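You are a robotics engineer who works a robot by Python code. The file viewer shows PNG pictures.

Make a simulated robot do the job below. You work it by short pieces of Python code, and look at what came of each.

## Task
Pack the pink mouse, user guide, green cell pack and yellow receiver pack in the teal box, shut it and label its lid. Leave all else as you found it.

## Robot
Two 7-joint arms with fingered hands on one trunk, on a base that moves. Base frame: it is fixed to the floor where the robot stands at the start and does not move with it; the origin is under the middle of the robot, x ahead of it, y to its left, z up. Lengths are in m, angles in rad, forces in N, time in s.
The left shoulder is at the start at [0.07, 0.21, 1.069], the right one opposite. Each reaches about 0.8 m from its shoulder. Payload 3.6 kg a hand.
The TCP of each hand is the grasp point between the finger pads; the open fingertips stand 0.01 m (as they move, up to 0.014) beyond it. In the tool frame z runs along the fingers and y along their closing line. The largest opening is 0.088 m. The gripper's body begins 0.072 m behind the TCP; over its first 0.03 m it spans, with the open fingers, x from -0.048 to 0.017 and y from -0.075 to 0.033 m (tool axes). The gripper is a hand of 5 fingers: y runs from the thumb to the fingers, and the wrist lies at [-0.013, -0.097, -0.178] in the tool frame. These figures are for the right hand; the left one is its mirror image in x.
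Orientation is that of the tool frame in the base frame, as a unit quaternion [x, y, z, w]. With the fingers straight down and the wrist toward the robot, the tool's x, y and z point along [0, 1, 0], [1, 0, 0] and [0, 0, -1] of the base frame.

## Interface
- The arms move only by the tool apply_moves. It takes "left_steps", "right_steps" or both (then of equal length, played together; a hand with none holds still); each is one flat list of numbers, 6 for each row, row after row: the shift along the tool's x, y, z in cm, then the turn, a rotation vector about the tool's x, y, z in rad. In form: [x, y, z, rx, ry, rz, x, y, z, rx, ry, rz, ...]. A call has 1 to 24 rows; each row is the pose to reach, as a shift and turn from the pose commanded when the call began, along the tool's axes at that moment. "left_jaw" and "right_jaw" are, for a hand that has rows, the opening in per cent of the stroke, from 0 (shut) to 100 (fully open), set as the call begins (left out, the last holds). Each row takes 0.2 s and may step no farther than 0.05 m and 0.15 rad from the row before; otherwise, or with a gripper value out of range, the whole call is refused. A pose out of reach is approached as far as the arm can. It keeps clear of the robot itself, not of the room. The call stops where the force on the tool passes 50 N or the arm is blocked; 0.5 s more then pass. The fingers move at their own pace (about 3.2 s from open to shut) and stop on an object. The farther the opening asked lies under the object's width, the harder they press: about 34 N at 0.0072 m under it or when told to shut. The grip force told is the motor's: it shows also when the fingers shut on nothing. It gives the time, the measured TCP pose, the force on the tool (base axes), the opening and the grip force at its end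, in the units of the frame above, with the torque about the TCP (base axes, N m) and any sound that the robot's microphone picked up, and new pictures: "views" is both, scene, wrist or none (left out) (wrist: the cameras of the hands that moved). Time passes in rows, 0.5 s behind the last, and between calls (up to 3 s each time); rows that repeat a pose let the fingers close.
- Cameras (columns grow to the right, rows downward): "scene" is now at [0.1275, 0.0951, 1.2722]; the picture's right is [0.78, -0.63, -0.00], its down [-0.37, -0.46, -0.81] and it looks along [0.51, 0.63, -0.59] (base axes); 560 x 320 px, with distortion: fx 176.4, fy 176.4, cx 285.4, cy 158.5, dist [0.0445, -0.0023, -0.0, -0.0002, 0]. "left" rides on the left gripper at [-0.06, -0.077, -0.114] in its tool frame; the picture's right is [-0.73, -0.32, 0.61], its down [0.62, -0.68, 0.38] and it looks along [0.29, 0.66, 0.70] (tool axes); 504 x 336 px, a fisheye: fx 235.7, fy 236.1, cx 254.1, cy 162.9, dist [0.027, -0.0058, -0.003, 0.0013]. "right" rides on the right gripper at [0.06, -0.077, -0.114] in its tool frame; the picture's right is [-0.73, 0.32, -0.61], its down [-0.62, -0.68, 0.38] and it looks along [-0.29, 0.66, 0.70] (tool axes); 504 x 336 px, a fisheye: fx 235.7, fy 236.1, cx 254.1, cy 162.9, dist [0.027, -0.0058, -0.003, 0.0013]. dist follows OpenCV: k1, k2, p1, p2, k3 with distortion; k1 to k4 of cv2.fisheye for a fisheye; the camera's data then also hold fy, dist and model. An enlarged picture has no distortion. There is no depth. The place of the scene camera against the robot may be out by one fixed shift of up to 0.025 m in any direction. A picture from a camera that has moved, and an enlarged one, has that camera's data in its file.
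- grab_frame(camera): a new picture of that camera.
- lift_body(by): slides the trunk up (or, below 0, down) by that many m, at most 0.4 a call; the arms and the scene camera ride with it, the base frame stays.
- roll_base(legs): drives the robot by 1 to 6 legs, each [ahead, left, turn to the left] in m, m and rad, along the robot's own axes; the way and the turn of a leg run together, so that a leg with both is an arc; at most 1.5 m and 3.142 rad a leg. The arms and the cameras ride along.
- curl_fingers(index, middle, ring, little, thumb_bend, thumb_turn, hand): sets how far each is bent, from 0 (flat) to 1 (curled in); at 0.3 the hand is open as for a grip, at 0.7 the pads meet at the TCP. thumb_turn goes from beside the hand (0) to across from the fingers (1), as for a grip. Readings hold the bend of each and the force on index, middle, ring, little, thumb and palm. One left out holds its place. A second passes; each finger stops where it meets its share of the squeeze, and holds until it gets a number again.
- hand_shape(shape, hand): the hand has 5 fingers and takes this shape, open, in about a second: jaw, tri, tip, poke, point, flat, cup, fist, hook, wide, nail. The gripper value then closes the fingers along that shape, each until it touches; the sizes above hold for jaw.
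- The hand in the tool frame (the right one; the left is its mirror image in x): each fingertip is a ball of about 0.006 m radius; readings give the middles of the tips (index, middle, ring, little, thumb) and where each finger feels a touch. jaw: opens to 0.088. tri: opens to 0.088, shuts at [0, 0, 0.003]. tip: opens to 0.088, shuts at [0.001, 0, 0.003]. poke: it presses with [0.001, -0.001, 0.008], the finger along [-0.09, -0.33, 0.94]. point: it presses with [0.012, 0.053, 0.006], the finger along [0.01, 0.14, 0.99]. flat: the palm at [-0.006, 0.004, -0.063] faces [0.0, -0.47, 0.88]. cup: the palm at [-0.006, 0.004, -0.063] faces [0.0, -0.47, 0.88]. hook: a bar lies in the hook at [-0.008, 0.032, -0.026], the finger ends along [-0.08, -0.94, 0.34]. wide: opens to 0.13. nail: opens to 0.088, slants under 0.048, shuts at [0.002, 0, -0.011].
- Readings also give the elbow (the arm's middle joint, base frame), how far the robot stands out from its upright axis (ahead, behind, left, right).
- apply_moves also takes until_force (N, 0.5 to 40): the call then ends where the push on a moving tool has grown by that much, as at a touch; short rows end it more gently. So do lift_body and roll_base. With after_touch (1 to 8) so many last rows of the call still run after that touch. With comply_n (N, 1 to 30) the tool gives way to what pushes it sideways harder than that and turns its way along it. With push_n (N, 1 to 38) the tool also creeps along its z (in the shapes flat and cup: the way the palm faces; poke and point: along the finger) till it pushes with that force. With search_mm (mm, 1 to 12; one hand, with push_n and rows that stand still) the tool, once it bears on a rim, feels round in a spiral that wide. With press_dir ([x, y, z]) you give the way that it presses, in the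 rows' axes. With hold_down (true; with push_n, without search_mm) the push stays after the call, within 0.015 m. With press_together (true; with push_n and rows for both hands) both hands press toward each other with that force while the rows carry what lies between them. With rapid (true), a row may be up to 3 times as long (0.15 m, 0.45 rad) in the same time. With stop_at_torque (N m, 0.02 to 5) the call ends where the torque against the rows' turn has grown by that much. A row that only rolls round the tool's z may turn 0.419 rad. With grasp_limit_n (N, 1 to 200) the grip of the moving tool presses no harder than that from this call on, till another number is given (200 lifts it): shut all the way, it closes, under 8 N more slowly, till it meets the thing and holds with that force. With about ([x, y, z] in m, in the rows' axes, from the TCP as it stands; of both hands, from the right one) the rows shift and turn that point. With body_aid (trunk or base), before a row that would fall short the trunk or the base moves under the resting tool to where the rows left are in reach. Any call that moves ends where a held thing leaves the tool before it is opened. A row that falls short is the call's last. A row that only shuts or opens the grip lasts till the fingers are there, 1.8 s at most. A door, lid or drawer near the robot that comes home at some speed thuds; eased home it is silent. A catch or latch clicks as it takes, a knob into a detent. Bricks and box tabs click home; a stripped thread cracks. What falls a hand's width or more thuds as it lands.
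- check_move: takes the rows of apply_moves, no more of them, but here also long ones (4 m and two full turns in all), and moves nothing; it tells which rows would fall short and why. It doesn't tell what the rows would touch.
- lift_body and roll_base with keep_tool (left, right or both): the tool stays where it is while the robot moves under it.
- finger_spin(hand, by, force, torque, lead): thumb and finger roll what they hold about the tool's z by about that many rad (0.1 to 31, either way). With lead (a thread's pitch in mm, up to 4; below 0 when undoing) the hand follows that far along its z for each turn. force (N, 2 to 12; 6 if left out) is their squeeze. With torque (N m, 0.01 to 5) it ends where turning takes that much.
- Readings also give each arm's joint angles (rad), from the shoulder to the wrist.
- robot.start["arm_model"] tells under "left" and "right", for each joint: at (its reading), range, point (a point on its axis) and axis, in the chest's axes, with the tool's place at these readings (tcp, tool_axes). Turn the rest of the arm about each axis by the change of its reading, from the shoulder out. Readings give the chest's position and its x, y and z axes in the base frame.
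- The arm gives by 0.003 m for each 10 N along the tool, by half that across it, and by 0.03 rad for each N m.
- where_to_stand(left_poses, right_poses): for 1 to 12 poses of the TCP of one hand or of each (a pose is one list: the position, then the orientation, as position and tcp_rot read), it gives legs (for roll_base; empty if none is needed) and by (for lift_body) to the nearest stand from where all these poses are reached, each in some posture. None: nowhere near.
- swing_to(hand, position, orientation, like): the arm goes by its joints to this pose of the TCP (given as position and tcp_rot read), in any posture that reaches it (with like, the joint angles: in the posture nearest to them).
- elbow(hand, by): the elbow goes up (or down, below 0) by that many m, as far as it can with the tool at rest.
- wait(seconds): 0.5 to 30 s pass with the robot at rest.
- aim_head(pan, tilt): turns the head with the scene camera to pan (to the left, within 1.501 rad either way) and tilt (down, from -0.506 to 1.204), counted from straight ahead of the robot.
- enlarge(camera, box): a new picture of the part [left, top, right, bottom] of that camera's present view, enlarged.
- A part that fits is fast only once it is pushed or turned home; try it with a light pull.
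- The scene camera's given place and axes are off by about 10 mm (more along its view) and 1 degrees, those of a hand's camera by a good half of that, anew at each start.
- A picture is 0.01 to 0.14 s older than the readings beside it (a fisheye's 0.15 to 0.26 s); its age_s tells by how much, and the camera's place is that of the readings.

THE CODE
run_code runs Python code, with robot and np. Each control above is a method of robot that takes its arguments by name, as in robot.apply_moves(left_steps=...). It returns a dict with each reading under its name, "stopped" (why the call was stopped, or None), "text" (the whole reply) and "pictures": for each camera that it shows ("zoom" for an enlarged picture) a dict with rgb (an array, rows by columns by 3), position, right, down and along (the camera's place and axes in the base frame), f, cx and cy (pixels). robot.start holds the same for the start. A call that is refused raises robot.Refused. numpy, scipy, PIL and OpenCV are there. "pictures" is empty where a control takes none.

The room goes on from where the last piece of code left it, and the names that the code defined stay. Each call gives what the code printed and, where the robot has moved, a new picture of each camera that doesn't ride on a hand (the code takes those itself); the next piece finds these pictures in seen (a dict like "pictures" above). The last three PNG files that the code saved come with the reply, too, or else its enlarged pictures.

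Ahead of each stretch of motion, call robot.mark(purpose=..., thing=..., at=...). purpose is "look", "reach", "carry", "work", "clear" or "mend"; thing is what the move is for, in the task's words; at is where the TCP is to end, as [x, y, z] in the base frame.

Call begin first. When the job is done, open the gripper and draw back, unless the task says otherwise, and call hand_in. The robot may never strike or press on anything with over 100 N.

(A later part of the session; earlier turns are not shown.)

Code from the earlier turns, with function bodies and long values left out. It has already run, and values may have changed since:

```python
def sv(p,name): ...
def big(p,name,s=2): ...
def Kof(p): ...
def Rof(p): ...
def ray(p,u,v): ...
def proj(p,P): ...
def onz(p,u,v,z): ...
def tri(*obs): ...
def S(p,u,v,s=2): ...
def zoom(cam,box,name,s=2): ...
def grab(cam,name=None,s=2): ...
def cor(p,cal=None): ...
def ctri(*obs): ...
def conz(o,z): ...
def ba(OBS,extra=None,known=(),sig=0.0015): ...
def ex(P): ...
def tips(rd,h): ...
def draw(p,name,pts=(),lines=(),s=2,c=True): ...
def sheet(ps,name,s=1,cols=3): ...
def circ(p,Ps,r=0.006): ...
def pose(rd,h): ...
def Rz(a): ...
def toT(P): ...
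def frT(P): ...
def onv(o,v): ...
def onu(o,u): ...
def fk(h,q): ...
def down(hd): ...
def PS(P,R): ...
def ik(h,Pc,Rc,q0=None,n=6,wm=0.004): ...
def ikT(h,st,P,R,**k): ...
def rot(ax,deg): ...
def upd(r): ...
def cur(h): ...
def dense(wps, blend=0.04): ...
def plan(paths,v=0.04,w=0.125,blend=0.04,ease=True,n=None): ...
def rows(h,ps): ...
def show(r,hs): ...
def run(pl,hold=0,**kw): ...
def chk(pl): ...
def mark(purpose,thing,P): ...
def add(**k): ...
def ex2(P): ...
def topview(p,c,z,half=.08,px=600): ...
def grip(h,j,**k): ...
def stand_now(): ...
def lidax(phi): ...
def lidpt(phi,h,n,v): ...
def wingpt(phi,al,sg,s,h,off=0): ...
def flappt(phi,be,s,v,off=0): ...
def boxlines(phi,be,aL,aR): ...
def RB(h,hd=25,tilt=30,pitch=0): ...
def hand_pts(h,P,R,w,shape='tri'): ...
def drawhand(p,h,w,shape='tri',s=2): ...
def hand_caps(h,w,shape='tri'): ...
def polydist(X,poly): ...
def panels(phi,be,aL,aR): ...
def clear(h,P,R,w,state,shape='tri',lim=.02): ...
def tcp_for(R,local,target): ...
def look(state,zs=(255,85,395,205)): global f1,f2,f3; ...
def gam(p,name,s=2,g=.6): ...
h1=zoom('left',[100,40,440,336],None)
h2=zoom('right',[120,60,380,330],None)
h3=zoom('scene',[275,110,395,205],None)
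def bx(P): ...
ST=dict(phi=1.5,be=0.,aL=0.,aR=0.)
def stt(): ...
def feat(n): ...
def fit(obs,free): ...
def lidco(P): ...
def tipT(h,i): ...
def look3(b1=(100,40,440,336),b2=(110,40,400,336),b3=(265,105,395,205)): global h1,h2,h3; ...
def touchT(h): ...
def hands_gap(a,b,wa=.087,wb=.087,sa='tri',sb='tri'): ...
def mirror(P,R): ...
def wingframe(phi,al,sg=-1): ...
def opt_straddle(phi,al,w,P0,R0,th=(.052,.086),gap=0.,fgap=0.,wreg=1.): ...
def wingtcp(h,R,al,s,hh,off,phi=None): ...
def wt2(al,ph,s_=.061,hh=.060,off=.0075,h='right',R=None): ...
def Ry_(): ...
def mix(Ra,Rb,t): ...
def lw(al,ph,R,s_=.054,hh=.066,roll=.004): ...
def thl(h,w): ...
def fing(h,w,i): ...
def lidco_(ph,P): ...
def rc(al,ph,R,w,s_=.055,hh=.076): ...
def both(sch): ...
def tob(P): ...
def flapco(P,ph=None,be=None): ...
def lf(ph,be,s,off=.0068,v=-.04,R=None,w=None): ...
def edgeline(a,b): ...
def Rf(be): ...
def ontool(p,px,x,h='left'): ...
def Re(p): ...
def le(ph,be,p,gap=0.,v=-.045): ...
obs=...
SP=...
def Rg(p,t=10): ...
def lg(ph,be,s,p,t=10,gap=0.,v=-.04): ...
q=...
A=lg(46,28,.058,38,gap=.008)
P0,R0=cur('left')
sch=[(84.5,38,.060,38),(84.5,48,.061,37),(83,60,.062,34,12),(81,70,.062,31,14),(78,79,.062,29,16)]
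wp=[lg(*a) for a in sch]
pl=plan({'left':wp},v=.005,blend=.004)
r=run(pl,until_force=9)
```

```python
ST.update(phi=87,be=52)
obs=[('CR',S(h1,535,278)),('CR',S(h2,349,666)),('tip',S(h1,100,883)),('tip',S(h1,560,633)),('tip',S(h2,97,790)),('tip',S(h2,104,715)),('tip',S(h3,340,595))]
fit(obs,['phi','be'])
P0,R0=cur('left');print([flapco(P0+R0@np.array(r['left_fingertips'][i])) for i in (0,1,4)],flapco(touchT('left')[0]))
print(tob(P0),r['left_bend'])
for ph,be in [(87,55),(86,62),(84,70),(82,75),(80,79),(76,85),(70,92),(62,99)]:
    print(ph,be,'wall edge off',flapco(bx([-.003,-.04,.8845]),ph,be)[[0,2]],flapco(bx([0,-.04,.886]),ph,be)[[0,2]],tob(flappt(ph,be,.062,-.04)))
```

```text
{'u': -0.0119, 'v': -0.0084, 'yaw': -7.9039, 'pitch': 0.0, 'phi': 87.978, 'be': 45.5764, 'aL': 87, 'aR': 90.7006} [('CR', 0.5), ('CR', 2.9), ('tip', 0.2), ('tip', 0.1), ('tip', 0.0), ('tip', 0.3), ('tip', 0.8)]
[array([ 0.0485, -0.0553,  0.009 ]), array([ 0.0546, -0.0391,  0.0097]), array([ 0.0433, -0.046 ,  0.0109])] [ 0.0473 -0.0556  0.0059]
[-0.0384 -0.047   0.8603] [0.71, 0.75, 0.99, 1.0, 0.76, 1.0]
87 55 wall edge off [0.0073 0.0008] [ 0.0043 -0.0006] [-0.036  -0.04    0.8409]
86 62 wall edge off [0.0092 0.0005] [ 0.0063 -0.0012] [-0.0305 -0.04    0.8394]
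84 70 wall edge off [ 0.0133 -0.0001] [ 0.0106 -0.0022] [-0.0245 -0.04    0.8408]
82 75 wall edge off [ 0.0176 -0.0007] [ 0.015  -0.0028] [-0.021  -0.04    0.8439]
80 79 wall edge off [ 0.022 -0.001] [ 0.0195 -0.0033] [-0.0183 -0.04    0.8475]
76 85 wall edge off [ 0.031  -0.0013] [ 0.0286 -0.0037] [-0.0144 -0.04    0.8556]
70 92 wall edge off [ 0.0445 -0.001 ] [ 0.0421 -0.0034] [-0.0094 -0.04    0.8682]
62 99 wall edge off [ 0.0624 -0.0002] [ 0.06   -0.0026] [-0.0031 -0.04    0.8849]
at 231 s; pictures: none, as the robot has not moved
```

```python
wL=.018
def lv(ph,be,s,p,t=6,off=.008,v=-.046):
    R=Rg(p,t);return lf(ph,be,s,off=off,v=v,R=R,w=wL),R
wp=[lv(88,46,.059,42,12),lv(88,46,.061,55,8),lv(88,47,.061,69,5)]
for Q,R in wp: print(Q.round(3),flapco(Q+R@thl('left',wL),88,46),clear('left',Q,R,wL,(88,46,88,90),lim=.02))
pl=plan({'left':wp},v=.008,w=.075,blend=.004);c=chk(pl)
mark('work','teal box: tuck flap',wp[-1][0])
r=run(pl,left_jaw=21)
P0,R0=cur('left');print([flapco(P0+R0@np.array(r['left_fingertips'][i])) for i in (0,1,4)],{k:flapco(t) for k,t in touchT('left').items()},r['left_fingertips'])
look3(b1=(140,60,400,320),b2=(20,20,330,330))
```

```text
[-0.077 -0.036  0.845] [ 0.0889 -0.0458  0.0115] flap:mid2=0,ind2=3,mid1=5
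[-0.076 -0.036  0.841] [ 0.0906 -0.0459  0.0042] flap:mid2=0,ind2=2,th2=5
[-0.072 -0.037  0.837] [ 0.0888 -0.0459 -0.0043] flap:mid2=-1,ind2=0,th2=4 | tab:th2=16
11 rows: every row is in reach
left fingertips at the last pose, as now bent (base frame): [[0.603, 0.072, 0.835], [0.596, 0.088, 0.83], [0.549, 0.098, 0.849], [0.544, 0.107, 0.85], [0.598, 0.08, 0.84]]
t 233.7 stopped: None {}
left T [-0.0738 -0.0367  0.8386] y [ 0.359 -0.049  0.932] z [ 0.908 -0.212 -0.361] F [-2.5, -1.4, 4.0] w 0.0199 g 0.1 ff [0.0, 3.5, 0.0, 0.0, 0.1, 0.1] q [-0.056, 0.199, -1.124, 1.518, -2.033, -1.051, 2.091]
{'left_touch': [None, [0.0114, 0.0126, 0.0099], None, None, None], 'right_still pressing with': 10, 'right_touch': [None, None, None, None, [-0.0044, -0.041, 0.0074]], "left joints allow a turn about the tool's z of": [2.094, -1.047]}
[array([ 0.0615, -0.053 ,  0.0091]), array([ 0.061 , -0.0373,  0.0083]), array([ 0.0898, -0.0461, -0.0039])] {1: array([ 0.0604, -0.035 ,  0.0007])} [[-0.0072, 0.0152, 0.0034], [0.0085, 0.0153, 0.003], [0.0214, -0.0054, -0.0472], [0.0311, -0.007, -0.0522], [-0.0004, -0.0159, 0.0025]]
at 234 s; pictures: scene, a.png, b.png, c.png
```

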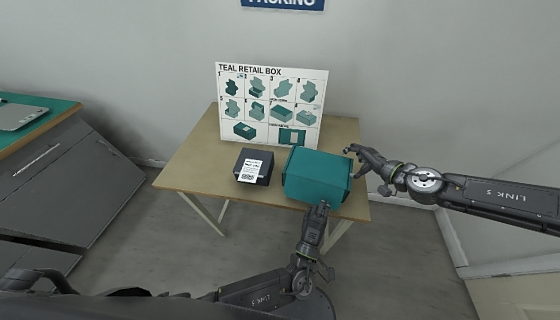

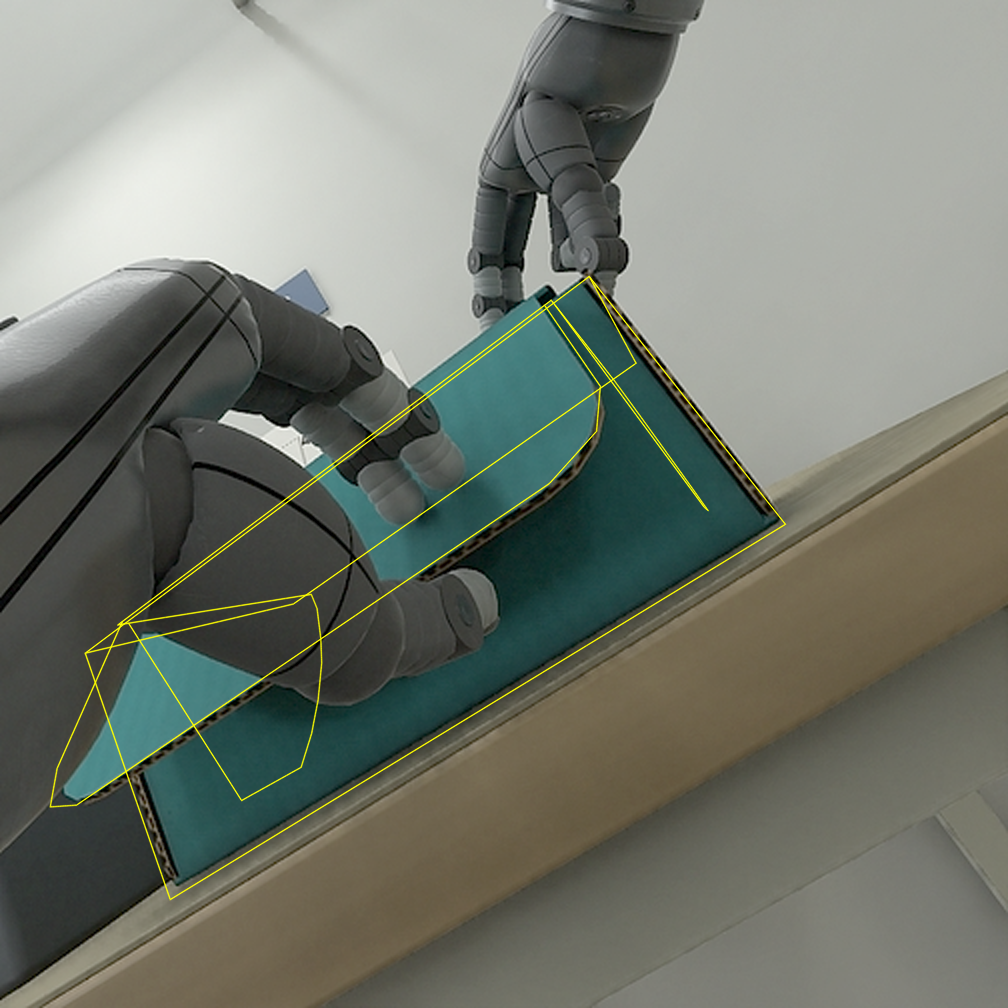

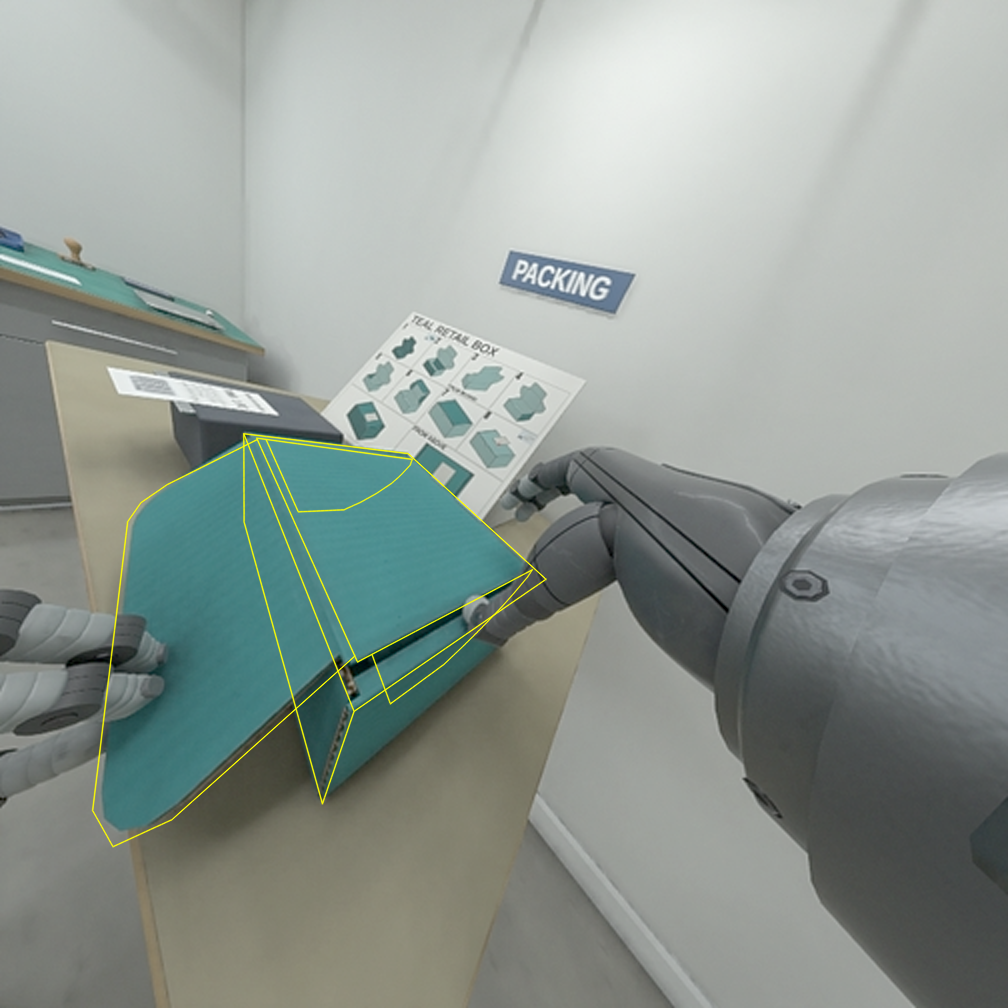

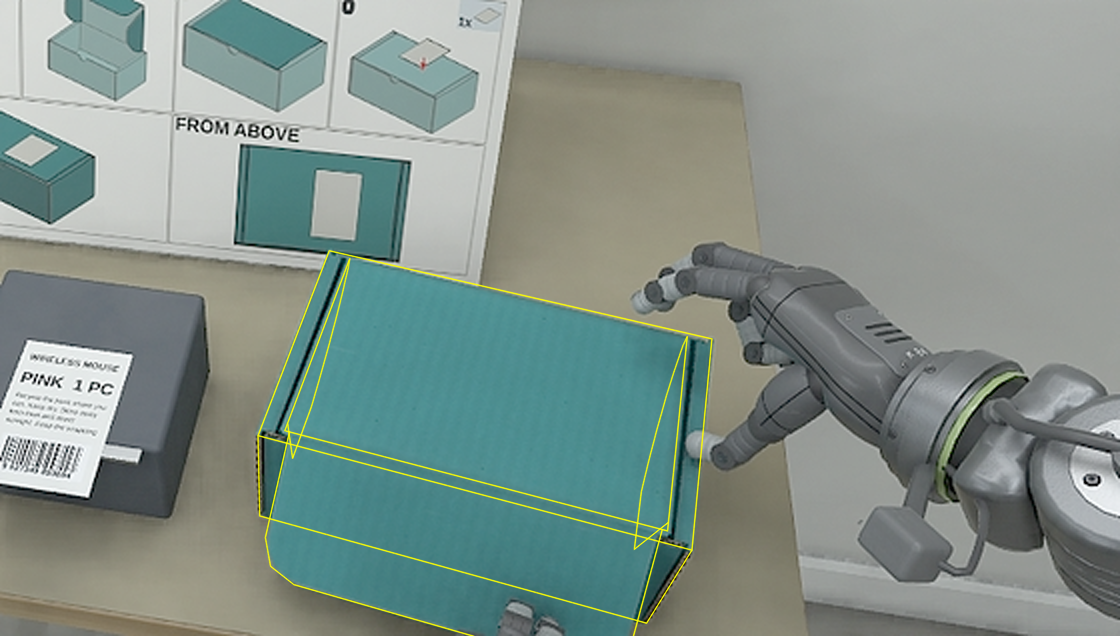

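```python
wL=.0192
sch=[(87,47.5,.056,69),(80,55,.056,70),(72,65,.056,72),(65,76,.056,75)]
wp=[lv(*a,5) for a in sch];pl=plan({'left':wp},v=.005,blend=.004);c=chk(pl)
mark('work','teal box: tuck flap',wp[-1][0])
r=run(pl,until_force=8)
ST.update(phi=65,be=76)
P0,R0=cur('left');print([flapco(P0+R0@np.array(r['left_fingertips'][i])) for i in (0,1,4)],{k:flapco(t) for k,t in touchT('left').items()},r['left_fingertips'],r['right_contact_force'])
look3(b1=(140,60,400,320),b2=(20,20,330,330))
```

```text
12 rows: every row is in reach
left fingertips at the last pose, as now bent (base frame): [[0.63, 0.078, 0.896], [0.628, 0.093, 0.896], [0.574, 0.101, 0.888], [0.568, 0.111, 0.888], [0.62, 0.083, 0.866]]
t 236.8 stopped: None {}
left T [-0.0533 -0.0383  0.8842] y [ 0.252 -0.034  0.967] z [ 0.944 -0.21  -0.253] F [-6.5, 0.5, 1.7] w 0.0182 g 3.9 ff [1.4, 4.7, 0.0, 0.0, 3.1, 0.0] q [-0.002, 0.202, -1.115, 1.585, -2.056, -1.045, 2.056]
{'left_touch': [[-0.007, 0.0084, 0.0051], [0.0083, 0.0116, 0.0084], None, None, [-0.0003, -0.0165, -0.0219]], 'right_still pressing with': 10, 'right_touch': [None, None, None, None, [-0.0049, -0.0401, 0.007]], "left joints allow a turn about the tool's z of": [2.094, -1.047]}
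[array([ 0.0628, -0.0512,  0.0082]), array([ 0.06  , -0.0378,  0.0085]), array([ 0.082 , -0.0451, -0.0003])] {0: array([ 0.0636, -0.0517,  0.0049]), 1: array([ 0.0589, -0.0367,  0.0021]), 4: array([ 0.0972, -0.0429,  0.0187])} [[-0.0067, 0.0105, 0.0024], [0.0067, 0.0132, 0.0023], [0.0201, -0.0049, -0.0542], [0.0312, -0.005, -0.0595], [-0.0006, -0.0105, 0.0018]] [1.1, 0.7, 10.9]
at 237 s; pictures: scene, a.png, b.png, c.png
```

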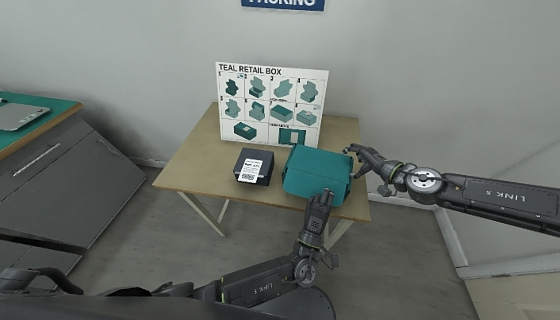

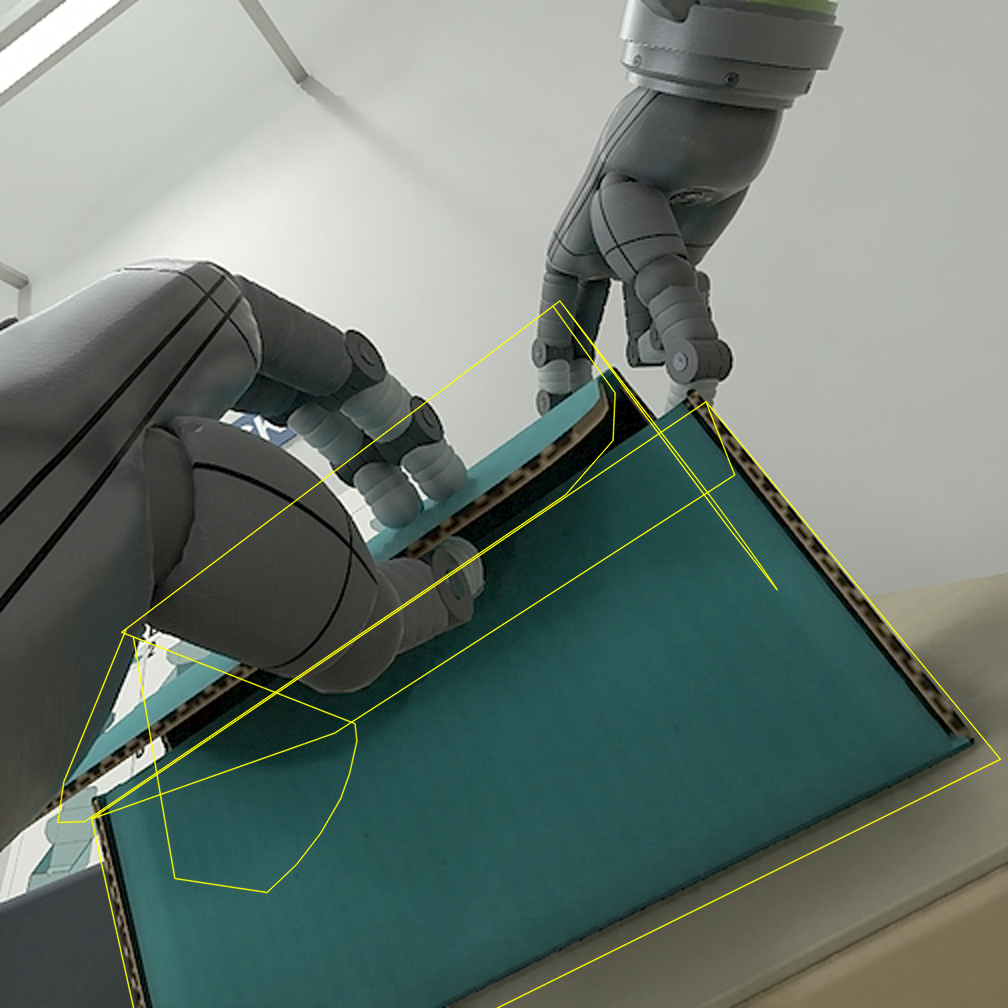

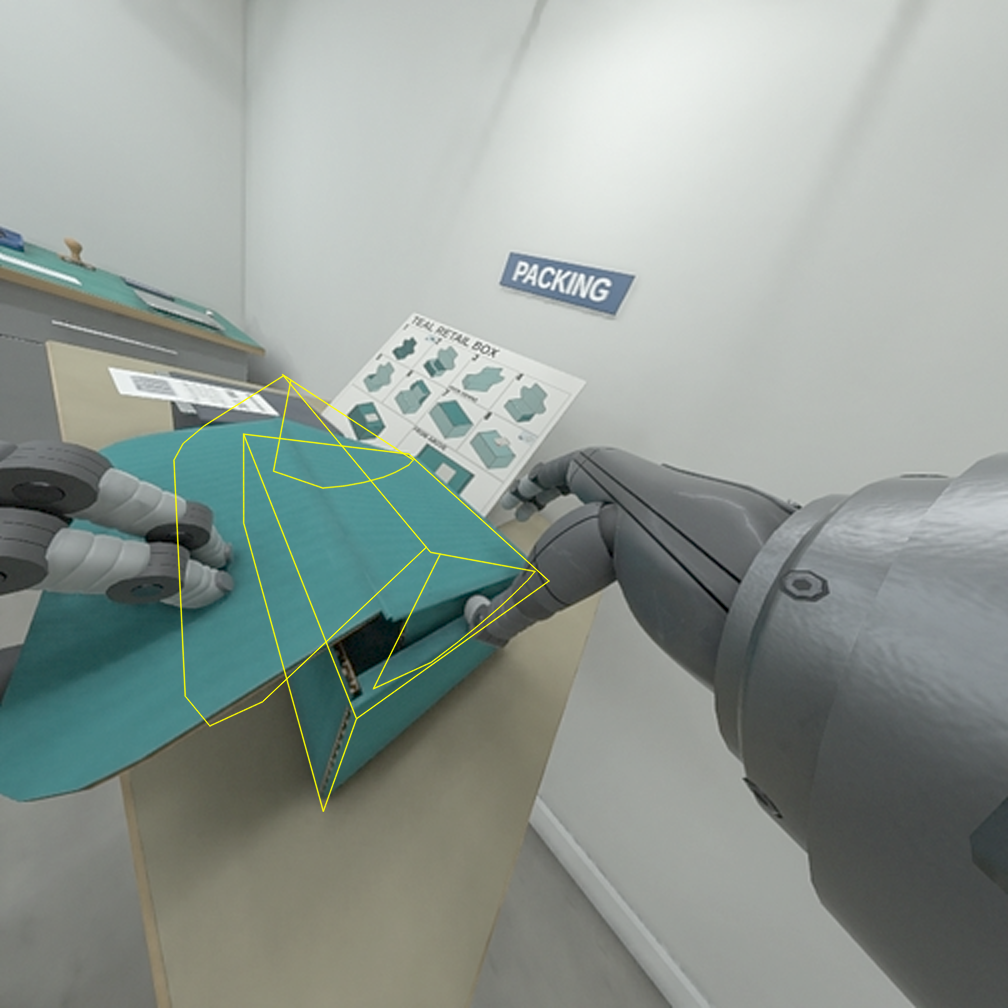

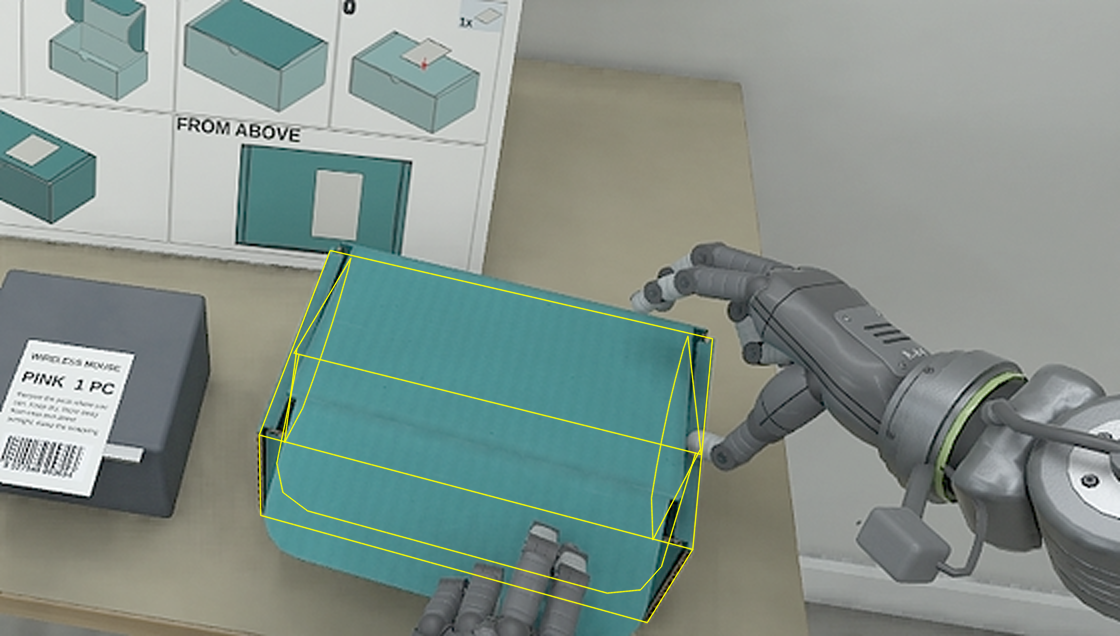

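```python
print(r['text'])
def zg(cam,box,name,lines=None):
    p=zoom(cam,box,None);q=dict(p);q['rgb']=np.clip((p['rgb']/255.)**.6*255,0,255).astype(np.uint8)
    draw(q,name,lines=lines) if lines is not None else draw(q,name);return p
z1=zg('scene',(280,140,320,180),'a.png');z2=zg('scene',(330,148,370,188),'b.png');z3=zg('right',(120,150,290,300),'c.png')
```

```text
time: 236.8
left_position: [0.6186, 0.0838, 0.8842]
left_tcp_rot: [0.53, 0.588, 0.445, 0.419]
left_contact_force: [-6.5, 0.5, 1.7]
left_ft_torque: [0.03, -0.15, 0.02]
left_grip_width: 0.0182
left_gripper_force: 3.9
left_shape: tri
left_bend: [0.67, 0.64, 1.0, 1.0, 0.63, 1.0]
left_finger forces: [1.4, 4.7, 0.0, 0.0, 3.1, 0.0]
left_fingertips: [[-0.0067, 0.0105, 0.0024], [0.0067, 0.0132, 0.0023], [0.0201, -0.0049, -0.0542], [0.0312, -0.005, -0.0595], [-0.0006, -0.0105, 0.0018]]
left_touch: [[-0.007, 0.0084, 0.0051], [0.0083, 0.0116, 0.0084], -, -, [-0.0003, -0.0165, -0.0219]]
left_joint angles: [-0.002, 0.202, -1.115, 1.585, -2.056, -1.045, 2.056]
left_elbow: [0.2263, 0.2803, 0.9133]
right_position: [0.741, 0.06, 0.9113]
right_tcp_rot: [0.355, 0.886, 0.291, -0.069]
right_contact_force: [1.1, 0.7, 10.9]
right_still pressing with: 10
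right_ft_torque: [-0.2, 0.26, -0.01]
right_grip_width: 0.0635
right_gripper_force: 0.0
right_shape: tri
right_bend: [0.41, 0.42, 0.95, 0.96, 0.36, 0.99]
right_finger forces: [0.1, 0.0, 0.1, 0.0, 11.2, 0.0]
right_fingertips: [[0.0072, 0.0375, 0.0034], [-0.0073, 0.0379, 0.0018], [-0.0217, -0.0057, -0.0468], [-0.0303, -0.0068, -0.0521], [-0.0007, -0.0383, -0.0004]]
right_touch: [-, -, -, -, [-0.0049, -0.0401, 0.007]]
right_joint angles: [1.307, 1.011, -1.962, 1.932, -0.717, -0.307, 2.398]
right_elbow: [0.5885, -0.3402, 1.1611]
left joints allow a turn about the tool's z of: [2.094, -1.047]
trunk travel left (down, up): [-0.754, 0.186]
robot x, y, heading: [0.2192, 0.0207, 0.3]
stands out: [0.559, 0.267, 0.315, 0.529]
chest position: [0.2199, 0.0216, 1.2183]
chest axes: [[0.9551, 0.2962, 0.0006], [-0.2962, 0.9551, 0.0001], [-0.0006, -0.0003, 1.0]]
head pan, tilt: [0.15, 0.901]
at 237 s; pictures: a.png, b.png, c.png
```

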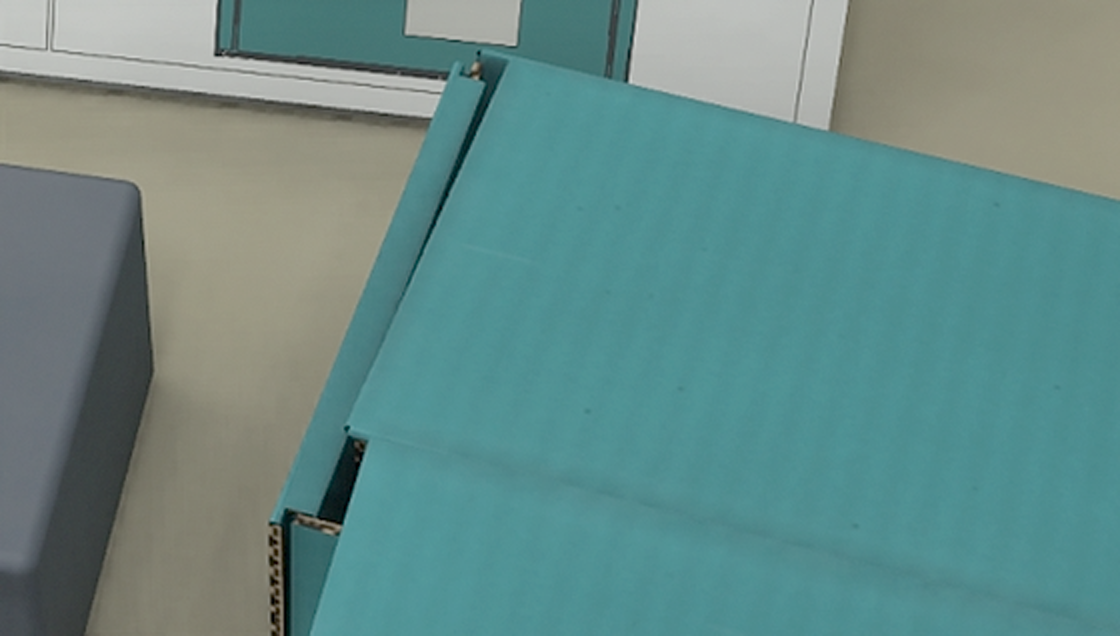

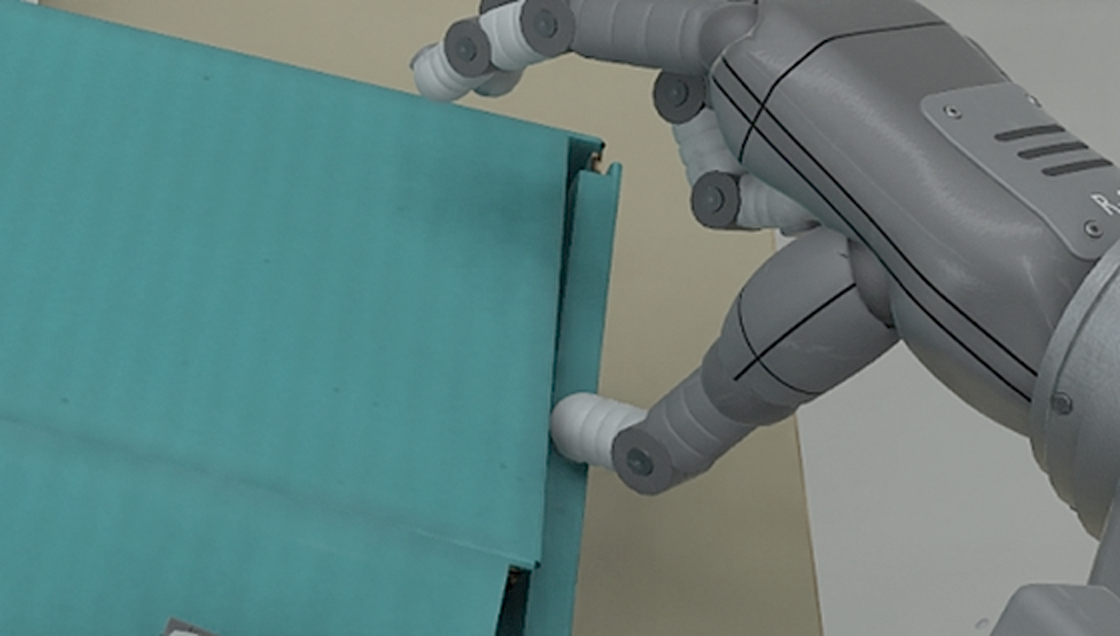

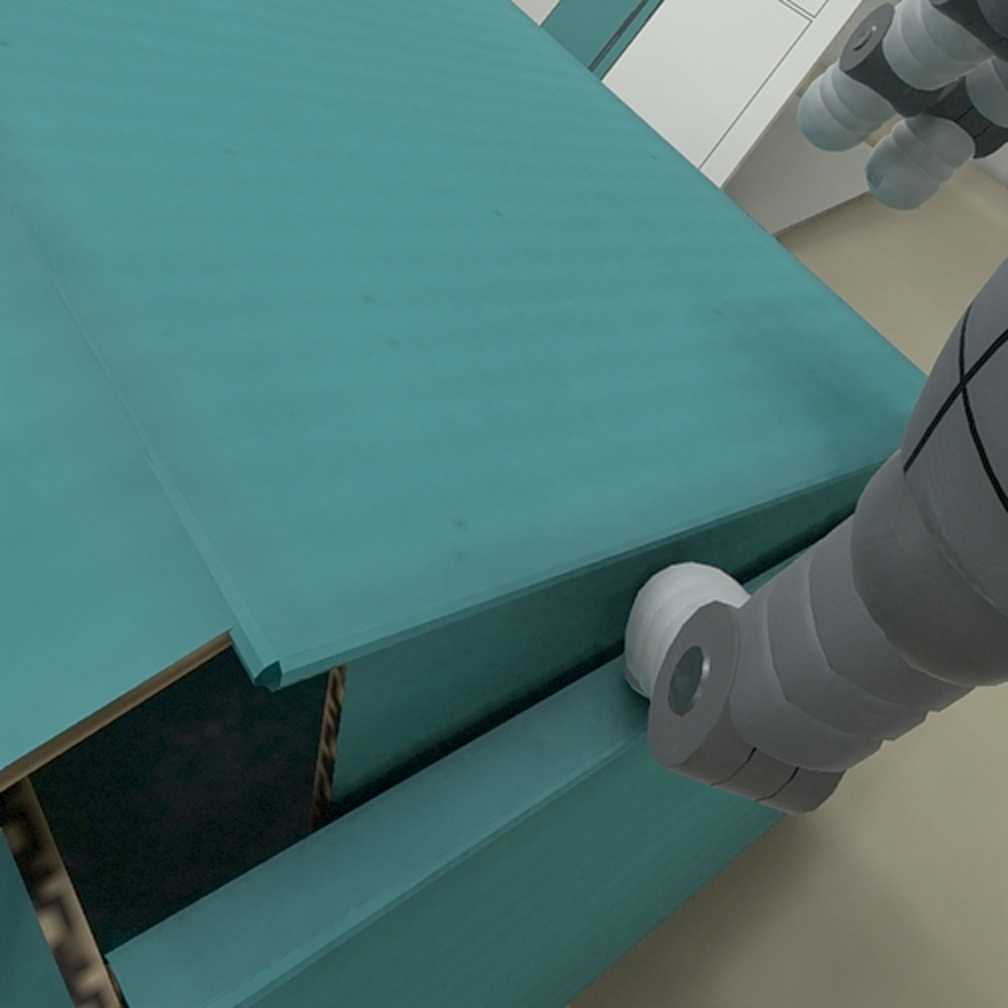

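```python
P0,R0=cur('left');seq=[];n=13
for i in range(1,n+1):
    w=min(.088,.018+.0055*(i+1))
    ph=np.interp(i,[0,3,12,13],[78,79,60,60]);be=np.interp(i,[0,3,6],[46,32,26]);s=np.interp(i,[0,3,7,11,13],[.040,.046,.068,.074,.092])
    R=Rg(np.interp(i,[0,13],[75,84]),np.interp(i,[0,13],[5,2]))
    Q=lf(ph,be,s,off=.008,v=-.044,R=R,w=w);seq.append((Q,R))
    print(round(ph,1),Q.round(3),round(w,3),clear('left',Q,R,w,(ph,be,87,90),lim=.012))
pl={'left':seq};c=chk(pl)
```

```text
78.3 [-0.061 -0.037  0.876] 0.029 flap:mid2=0,ind2=1,ring1=5
78.7 [-0.064 -0.036  0.875] 0.035 flap:mid2=0,ind2=1,ring1=2
79.0 [-0.067 -0.036  0.874] 0.04 flap:mid2=0,ind2=1,ring1=1
76.9 [-0.072 -0.035  0.878] 0.045 flap:mid2=0,ind2=1,ring1=3
74.8 [-0.077 -0.035  0.882] 0.051 flap:mid2=0,ind2=1,ring0=5
72.7 [-0.081 -0.034  0.887] 0.056 flap:mid2=0,ind2=1,ring0=8
70.6 [-0.085 -0.033  0.89 ] 0.062 flap:mid2=0,ind2=1,ind1=11
68.4 [-0.085 -0.033  0.894] 0.067 flap:mid2=0,ind2=1,ind1=10
66.3 [-0.084 -0.034  0.898] 0.073 flap:mid2=0,ind2=1,ind1=9
64.2 [-0.084 -0.034  0.902] 0.079 flap:mid2=0,ind2=0,ind1=9
62.1 [-0.083 -0.034  0.907] 0.084 flap:mid2=0,ind2=0,ind1=9
60.0 [-0.088 -0.033  0.912] 0.088 flap:mid2=2,ind2=3
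60.0 [-0.097 -0.032  0.912] 0.088 flap:mid2=9,ind2=10
13 rows: every row is in reach
left fingertips at the last pose, as now bent (base frame): [[0.583, 0.071, 0.922], [0.582, 0.085, 0.924], [0.523, 0.092, 0.912], [0.517, 0.101, 0.912], [0.579, 0.077, 0.9]]
at 237 s; pictures: scene
```

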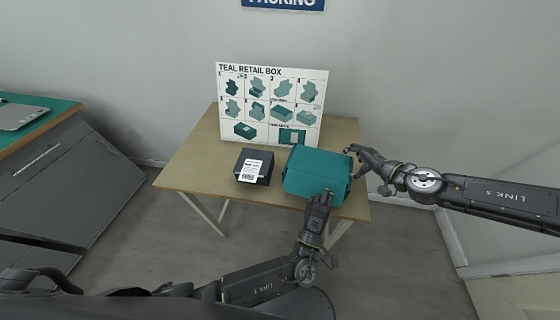

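```python
mark('mend','teal box: tuck flap',seq[-1][0])
r=run(pl,left_jaw=100)
if r['stopped'] is None:
    r=upd(robot.hand_shape(shape='flat',hand='left'));show(r,['left'])
ST.update(phi=58,be=26)
print(r['left_fingertips'],r['left_bend'],r['right_contact_force'])
look3(b1=(140,20,400,280),b2=(20,20,330,330))
```

```text
t 240.0 stopped: None {}
left T [-0.0933 -0.0326  0.911 ] y [ 0.11  -0.016  0.994] z [ 0.977 -0.181 -0.111] F [0.1, -0.2, 0.0] w 0.0812 g 0.1 ff [0.1, 0.0, 0.0, 0.1, 0.0, 0.0] q [-0.04, 0.229, -1.183, 1.625, -2.197, -1.197, 2.042]
{'right_still pressing with': 10, 'right_touch': [None, None, None, None, [-0.0038, -0.0398, 0.0055]], "left joints allow a turn about the tool's z of": [1.92, -1.047]}
t 240.9 stopped: None {}
left T [-0.0934 -0.0325  0.9109] y [ 0.108 -0.015  0.994] z [ 0.978 -0.179 -0.109] F [-0.1, -0.3, 0.4] w 0.0 g 0.0 ff [0.1, 0.1, 0.0, 0.1, 0.0, 0.0] q [-0.04, 0.23, -1.183, 1.623, -2.197, -1.197, 2.044]
{'right_still pressing with': 10, 'right_touch': [None, None, None, None, [-0.0039, -0.0387, 0.0059]]}
[[-0.009, 0.0772, -0.0162], [0.0099, 0.0869, -0.0142], [0.0279, 0.0744, -0.0122], [0.0468, 0.057, -0.0243], [-0.0407, 0.0427, -0.0371]] [0.03, 0.02, 0.08, 0.14, 0.33, 0.14] [0.6, 0.5, 9.9]
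at 241 s; pictures: scene, a.png, b.png, c.png
```

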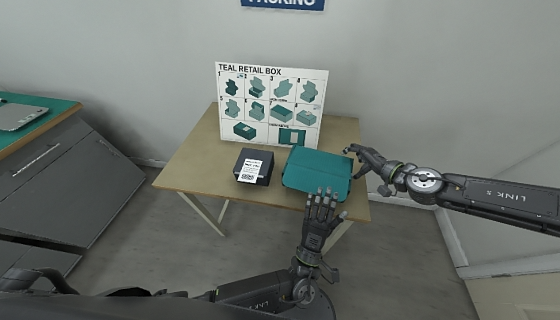

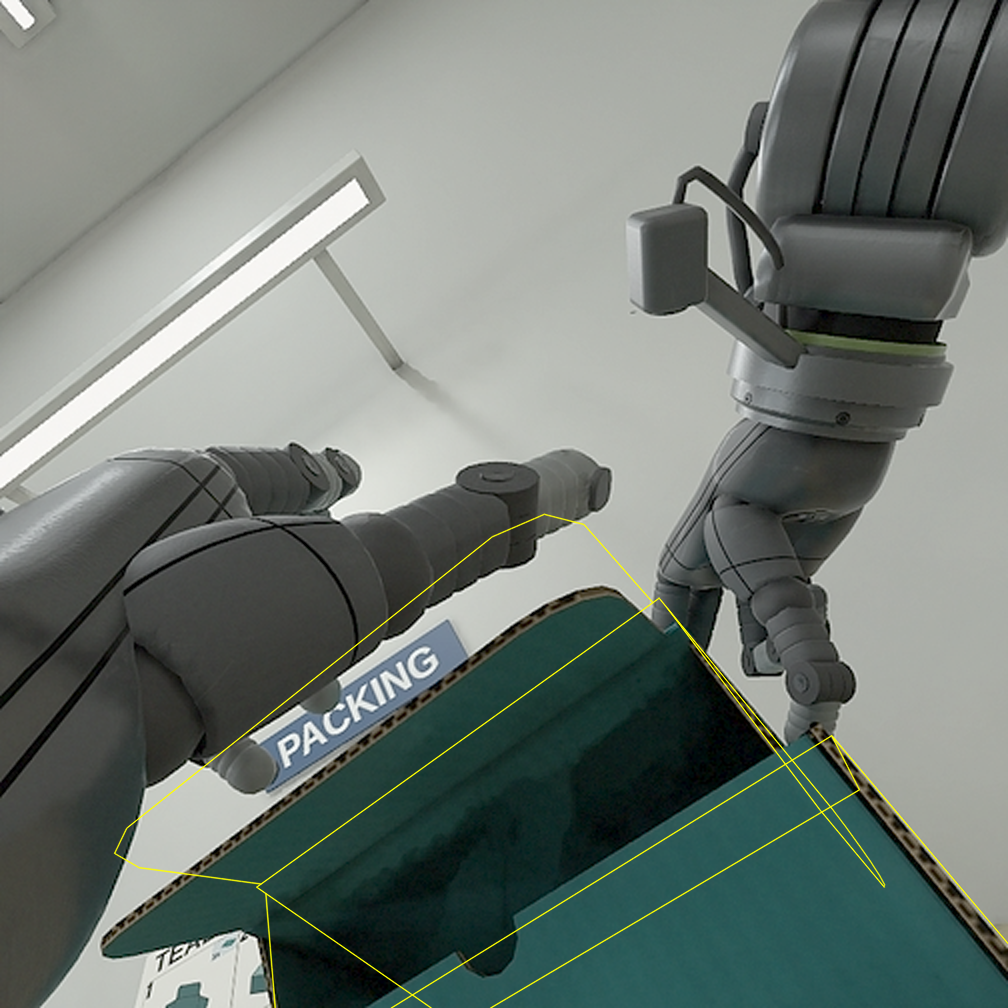

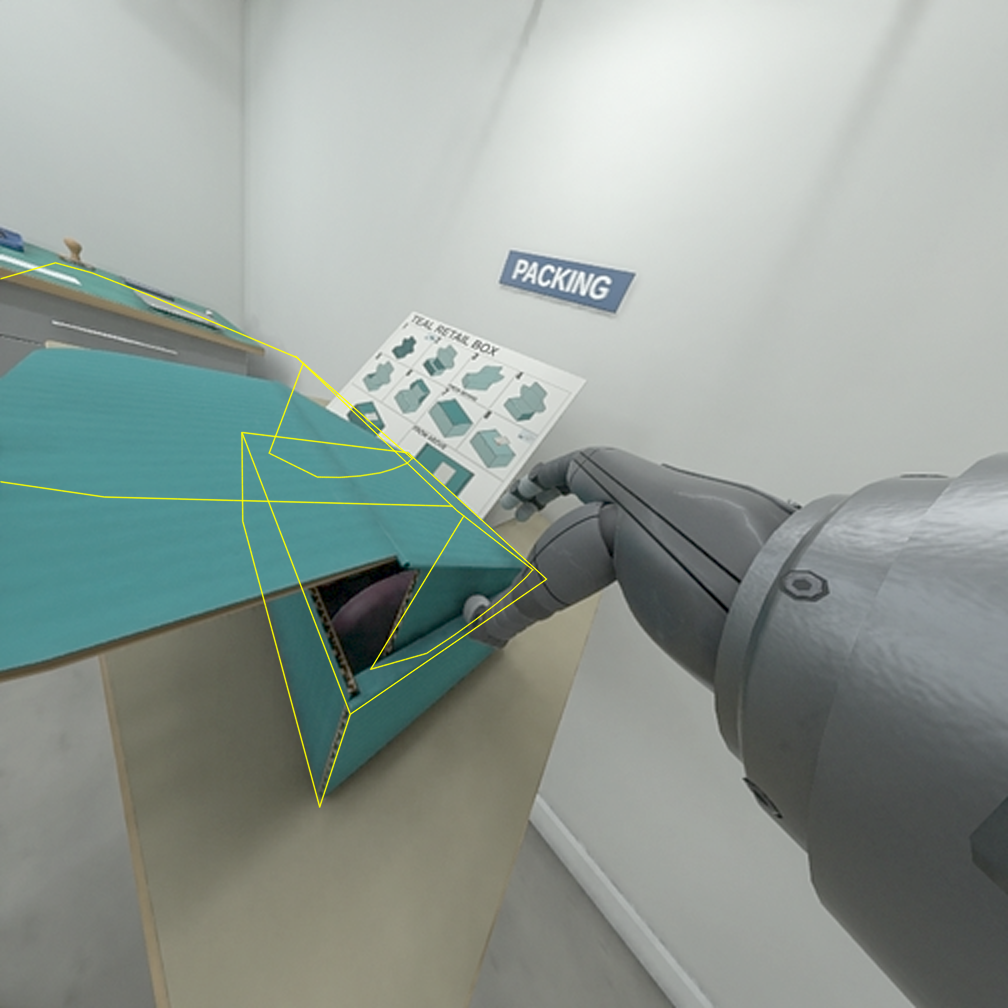

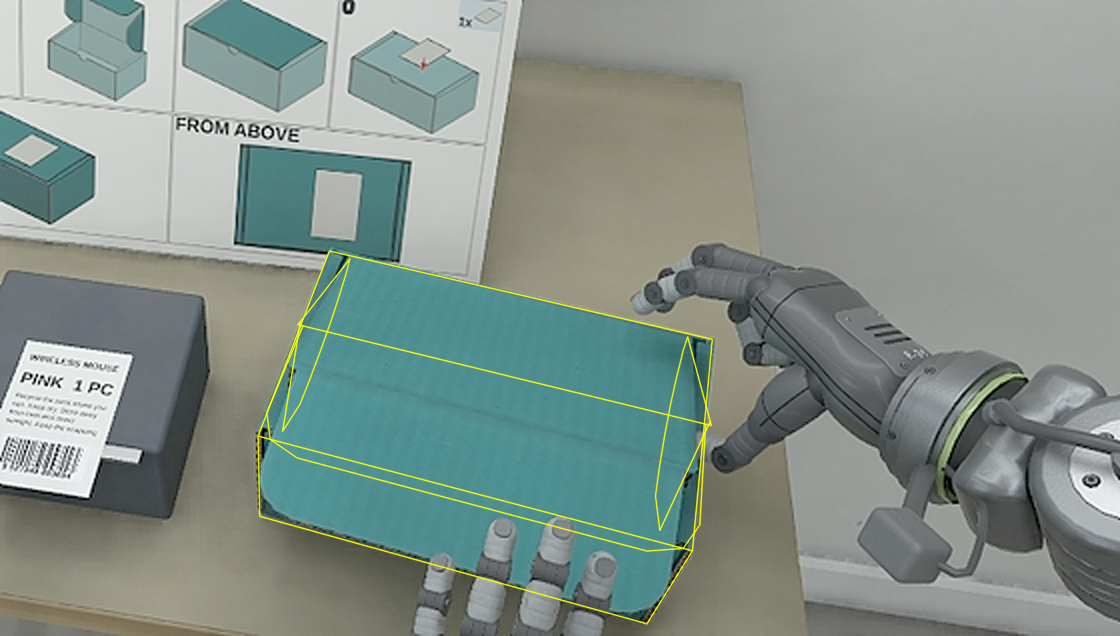

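```python
ST.update(phi=69,be=25)
obs=[('FRB',S(h3,642,625)),('FLB',S(h3,261,516)),('FRT',S(h3,689,551)),('FLT',S(h3,259,436)),('CR',S(h1,677,625)),('CR',S(h2,404,566)),('CL',S(h3,291,369)),('CR',S(h3,690,471)),('tip',S(h1,290,770)),('tip',S(h1,490,645)),('tip',S(h3,350,540)),('front',S(h2,315,592)),('front',S(h2,355,690))]
fit(obs,['phi','be'])
r=upd(robot.curl_fingers(index=0,middle=0,ring=0,little=0,hand='left'));print(r['left_fingertips'],r['left_bend'])
P0,R0=cur('left');Ee=edgeline((h1,(290,770),(490,645)),(h3,(310,528),(400,553)));print(Ee,flapco(Ee),R0.T@(Ee-P0))
```

```text
{'u': -0.0119, 'v': -0.0084, 'yaw': -7.9039, 'pitch': 0.0, 'phi': 68.7571, 'be': 21.9125, 'aL': 87, 'aR': 90.7006} [('FRB', 2.5), ('FLB', 1.0), ('FRT', 1.4), ('FLT', 0.7), ('CR', 5.6), ('CR', 1.4), ('CL', 0.4), ('CR', 2.1), ('tip', 4.1), ('tip', 1.0), ('tip', 3.4), ('front', 2.5), ('front', 2.3)]
[[-0.0089, 0.0795, -0.0193], [0.0085, 0.0892, -0.0163], [0.0272, 0.0813, -0.0199], [0.046, 0.0631, -0.0297], [-0.034, 0.0472, -0.039]] [0.0, 0.0, 0.0, 0.0, 0.32, 0.0]
[-0.0859 -0.0336  0.9279] [ 0.08   -0.0441 -0.0009] [0.0003 0.0178 0.0056]
at 242 s; pictures: scene
```

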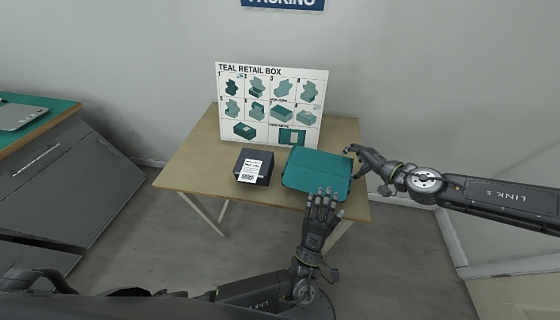

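```python
tm=np.array([.0085,.0892,-.0163]);ti_=np.array([-.0089,.0795,-.0193]);fa=np.array([0,np.cos(.576),np.sin(.576)]);fm=np.array([0,-fa[2],fa[1]])
ck2=ti_-.009*fa+.0065*fm
def lm(ph,be,s,off,p=84,t=3): R=Rg(p,t);return tcp_for(R,tm,flappt(ph,be,s,-.032,off)),R
def lp(ph,be,p,gap=0.,t=3):
    R=Rg(p,t);Q=tcp_for(R,ck2+gap*fm,flappt(ph,be,.078,-.05,.0008))
    c=flappt(ph,be,0,0,0);n=flappt(ph,be,0,0,1)-c;d=min((Q+R@a-c)@n-.0073 for a in (tm,ti_))
    return Q+n*max(0,-d),R
wp=[lm(68.7,22,.099,.02),lm(68.7,22,.094,-.016),lm(68.7,22,.066,-.016),lm(66,21,.064,-.008),lm(58,20,.064,-.008),lm(47,20,.065,-.008),lm(47,22,.080,-.012),lm(47,22,.098,-.008),lp(47,22,84,gap=.012)]
pl=plan({'left':wp},v=.012,blend=.008);c=chk(pl)
for P,R in pl['left']: print((P+R@tm).round(3),end=' ')
sch=[(47,22,84),(47,32,84),(47.5,45,85),(48,60,86),(48,75,86),(48,90,84),(48,102,81),(48,112,78)]
print([lp(*a)[0].round(3) for a in sch]);c2=chk({'left':[lp(*a) for a in sch]})
```

```text
23 rows: every row is in reach
left fingertips at the last pose, as now bent (base frame): [[0.612, 0.077, 1.018], [0.614, 0.096, 1.027], [0.607, 0.114, 1.021], [0.593, 0.13, 1.003], [0.592, 0.05, 0.988]]
[-0.099 -0.022  0.994] [-0.1   -0.021  0.983] [-0.101 -0.02   0.971] [-0.102 -0.02   0.96 ] [-0.103 -0.019  0.948] [-0.101 -0.019  0.937] [-0.1   -0.019  0.925] [-0.096 -0.02   0.915] [-0.085 -0.021  0.913] [-0.074 -0.023  0.914] [-0.068 -0.024  0.923] [-0.065 -0.024  0.934] [-0.062 -0.025  0.945] [-0.058 -0.025  0.956] [-0.053 -0.026  0.967] [-0.048 -0.027  0.977] [-0.045 -0.027  0.987] [-0.056 -0.026  0.989] [-0.066 -0.024  0.994] [-0.069 -0.024  1.004] [-0.063 -0.025  1.014] [-0.057 -0.026  1.024] [-0.055 -0.026  1.028] [array([-0.041, -0.038,  0.93 ]), array([-0.045, -0.037,  0.917]), array([-0.046, -0.037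,  0.898]), array([-0.042, -0.038,  0.876]), array([-0.033, -0.039,  0.858]), array([-0.023, -0.04 ,  0.842]), array([-0.015, -0.041,  0.833]), array([-0.011, -0.042,  0.828])]
8 rows: every row is in reach
left fingertips at the last pose, as now bent (base frame): [[0.659, 0.085, 0.909], [0.662, 0.103, 0.918], [0.654, 0.122, 0.912], [0.639, 0.138, 0.896], [0.636, 0.057, 0.882]]
at 242 s; pictures: scene
```

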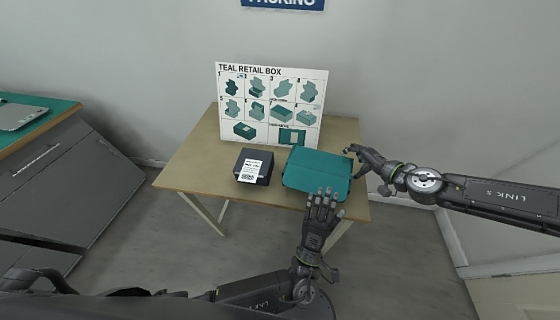

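```python
mark('mend','teal box: lid and tuck flap',wp[-1][0])
r=run(pl)
ST.update(phi=47,be=22)
print(wp[-1][0],r['left_fingertips'],r['right_contact_force'],r['right_finger forces'])
look3(b1=(140,20,400,280),b2=(20,20,330,330))
```

```text
t 247.5 stopped: None {}
left T [-0.0496 -0.0366  0.9391] y [ 0.104 -0.018  0.994] z [ 0.978 -0.179 -0.105] F [-0.6, 0.3, 0.3] w 0.0314 g 0.1 ff [0.0, 0.0, 0.0, 0.1, 0.1, 0.0] q [-0.003, 0.187, -1.082, 1.662, -2.178, -1.058, 2.03]
{'right_still pressing with': 10, 'right_touch': [None, None, None, None, [-0.0035, -0.0396, 0.007]], "left joints allow a turn about the tool's z of": [1.92, -1.047]}
[-0.0499 -0.036   0.9372] [[-0.0094, 0.0835, -0.0222], [0.009, 0.0884, -0.0167], [0.0272, 0.0813, -0.0199], [0.046, 0.0631, -0.0297], [-0.034, 0.0472, -0.039]] [0.9, 1.4, 10.8] [0.1, 0.0, 0.0, 0.0, 10.6, 0.0]
at 248 s; pictures: scene, a.png, b.png, c.png
```

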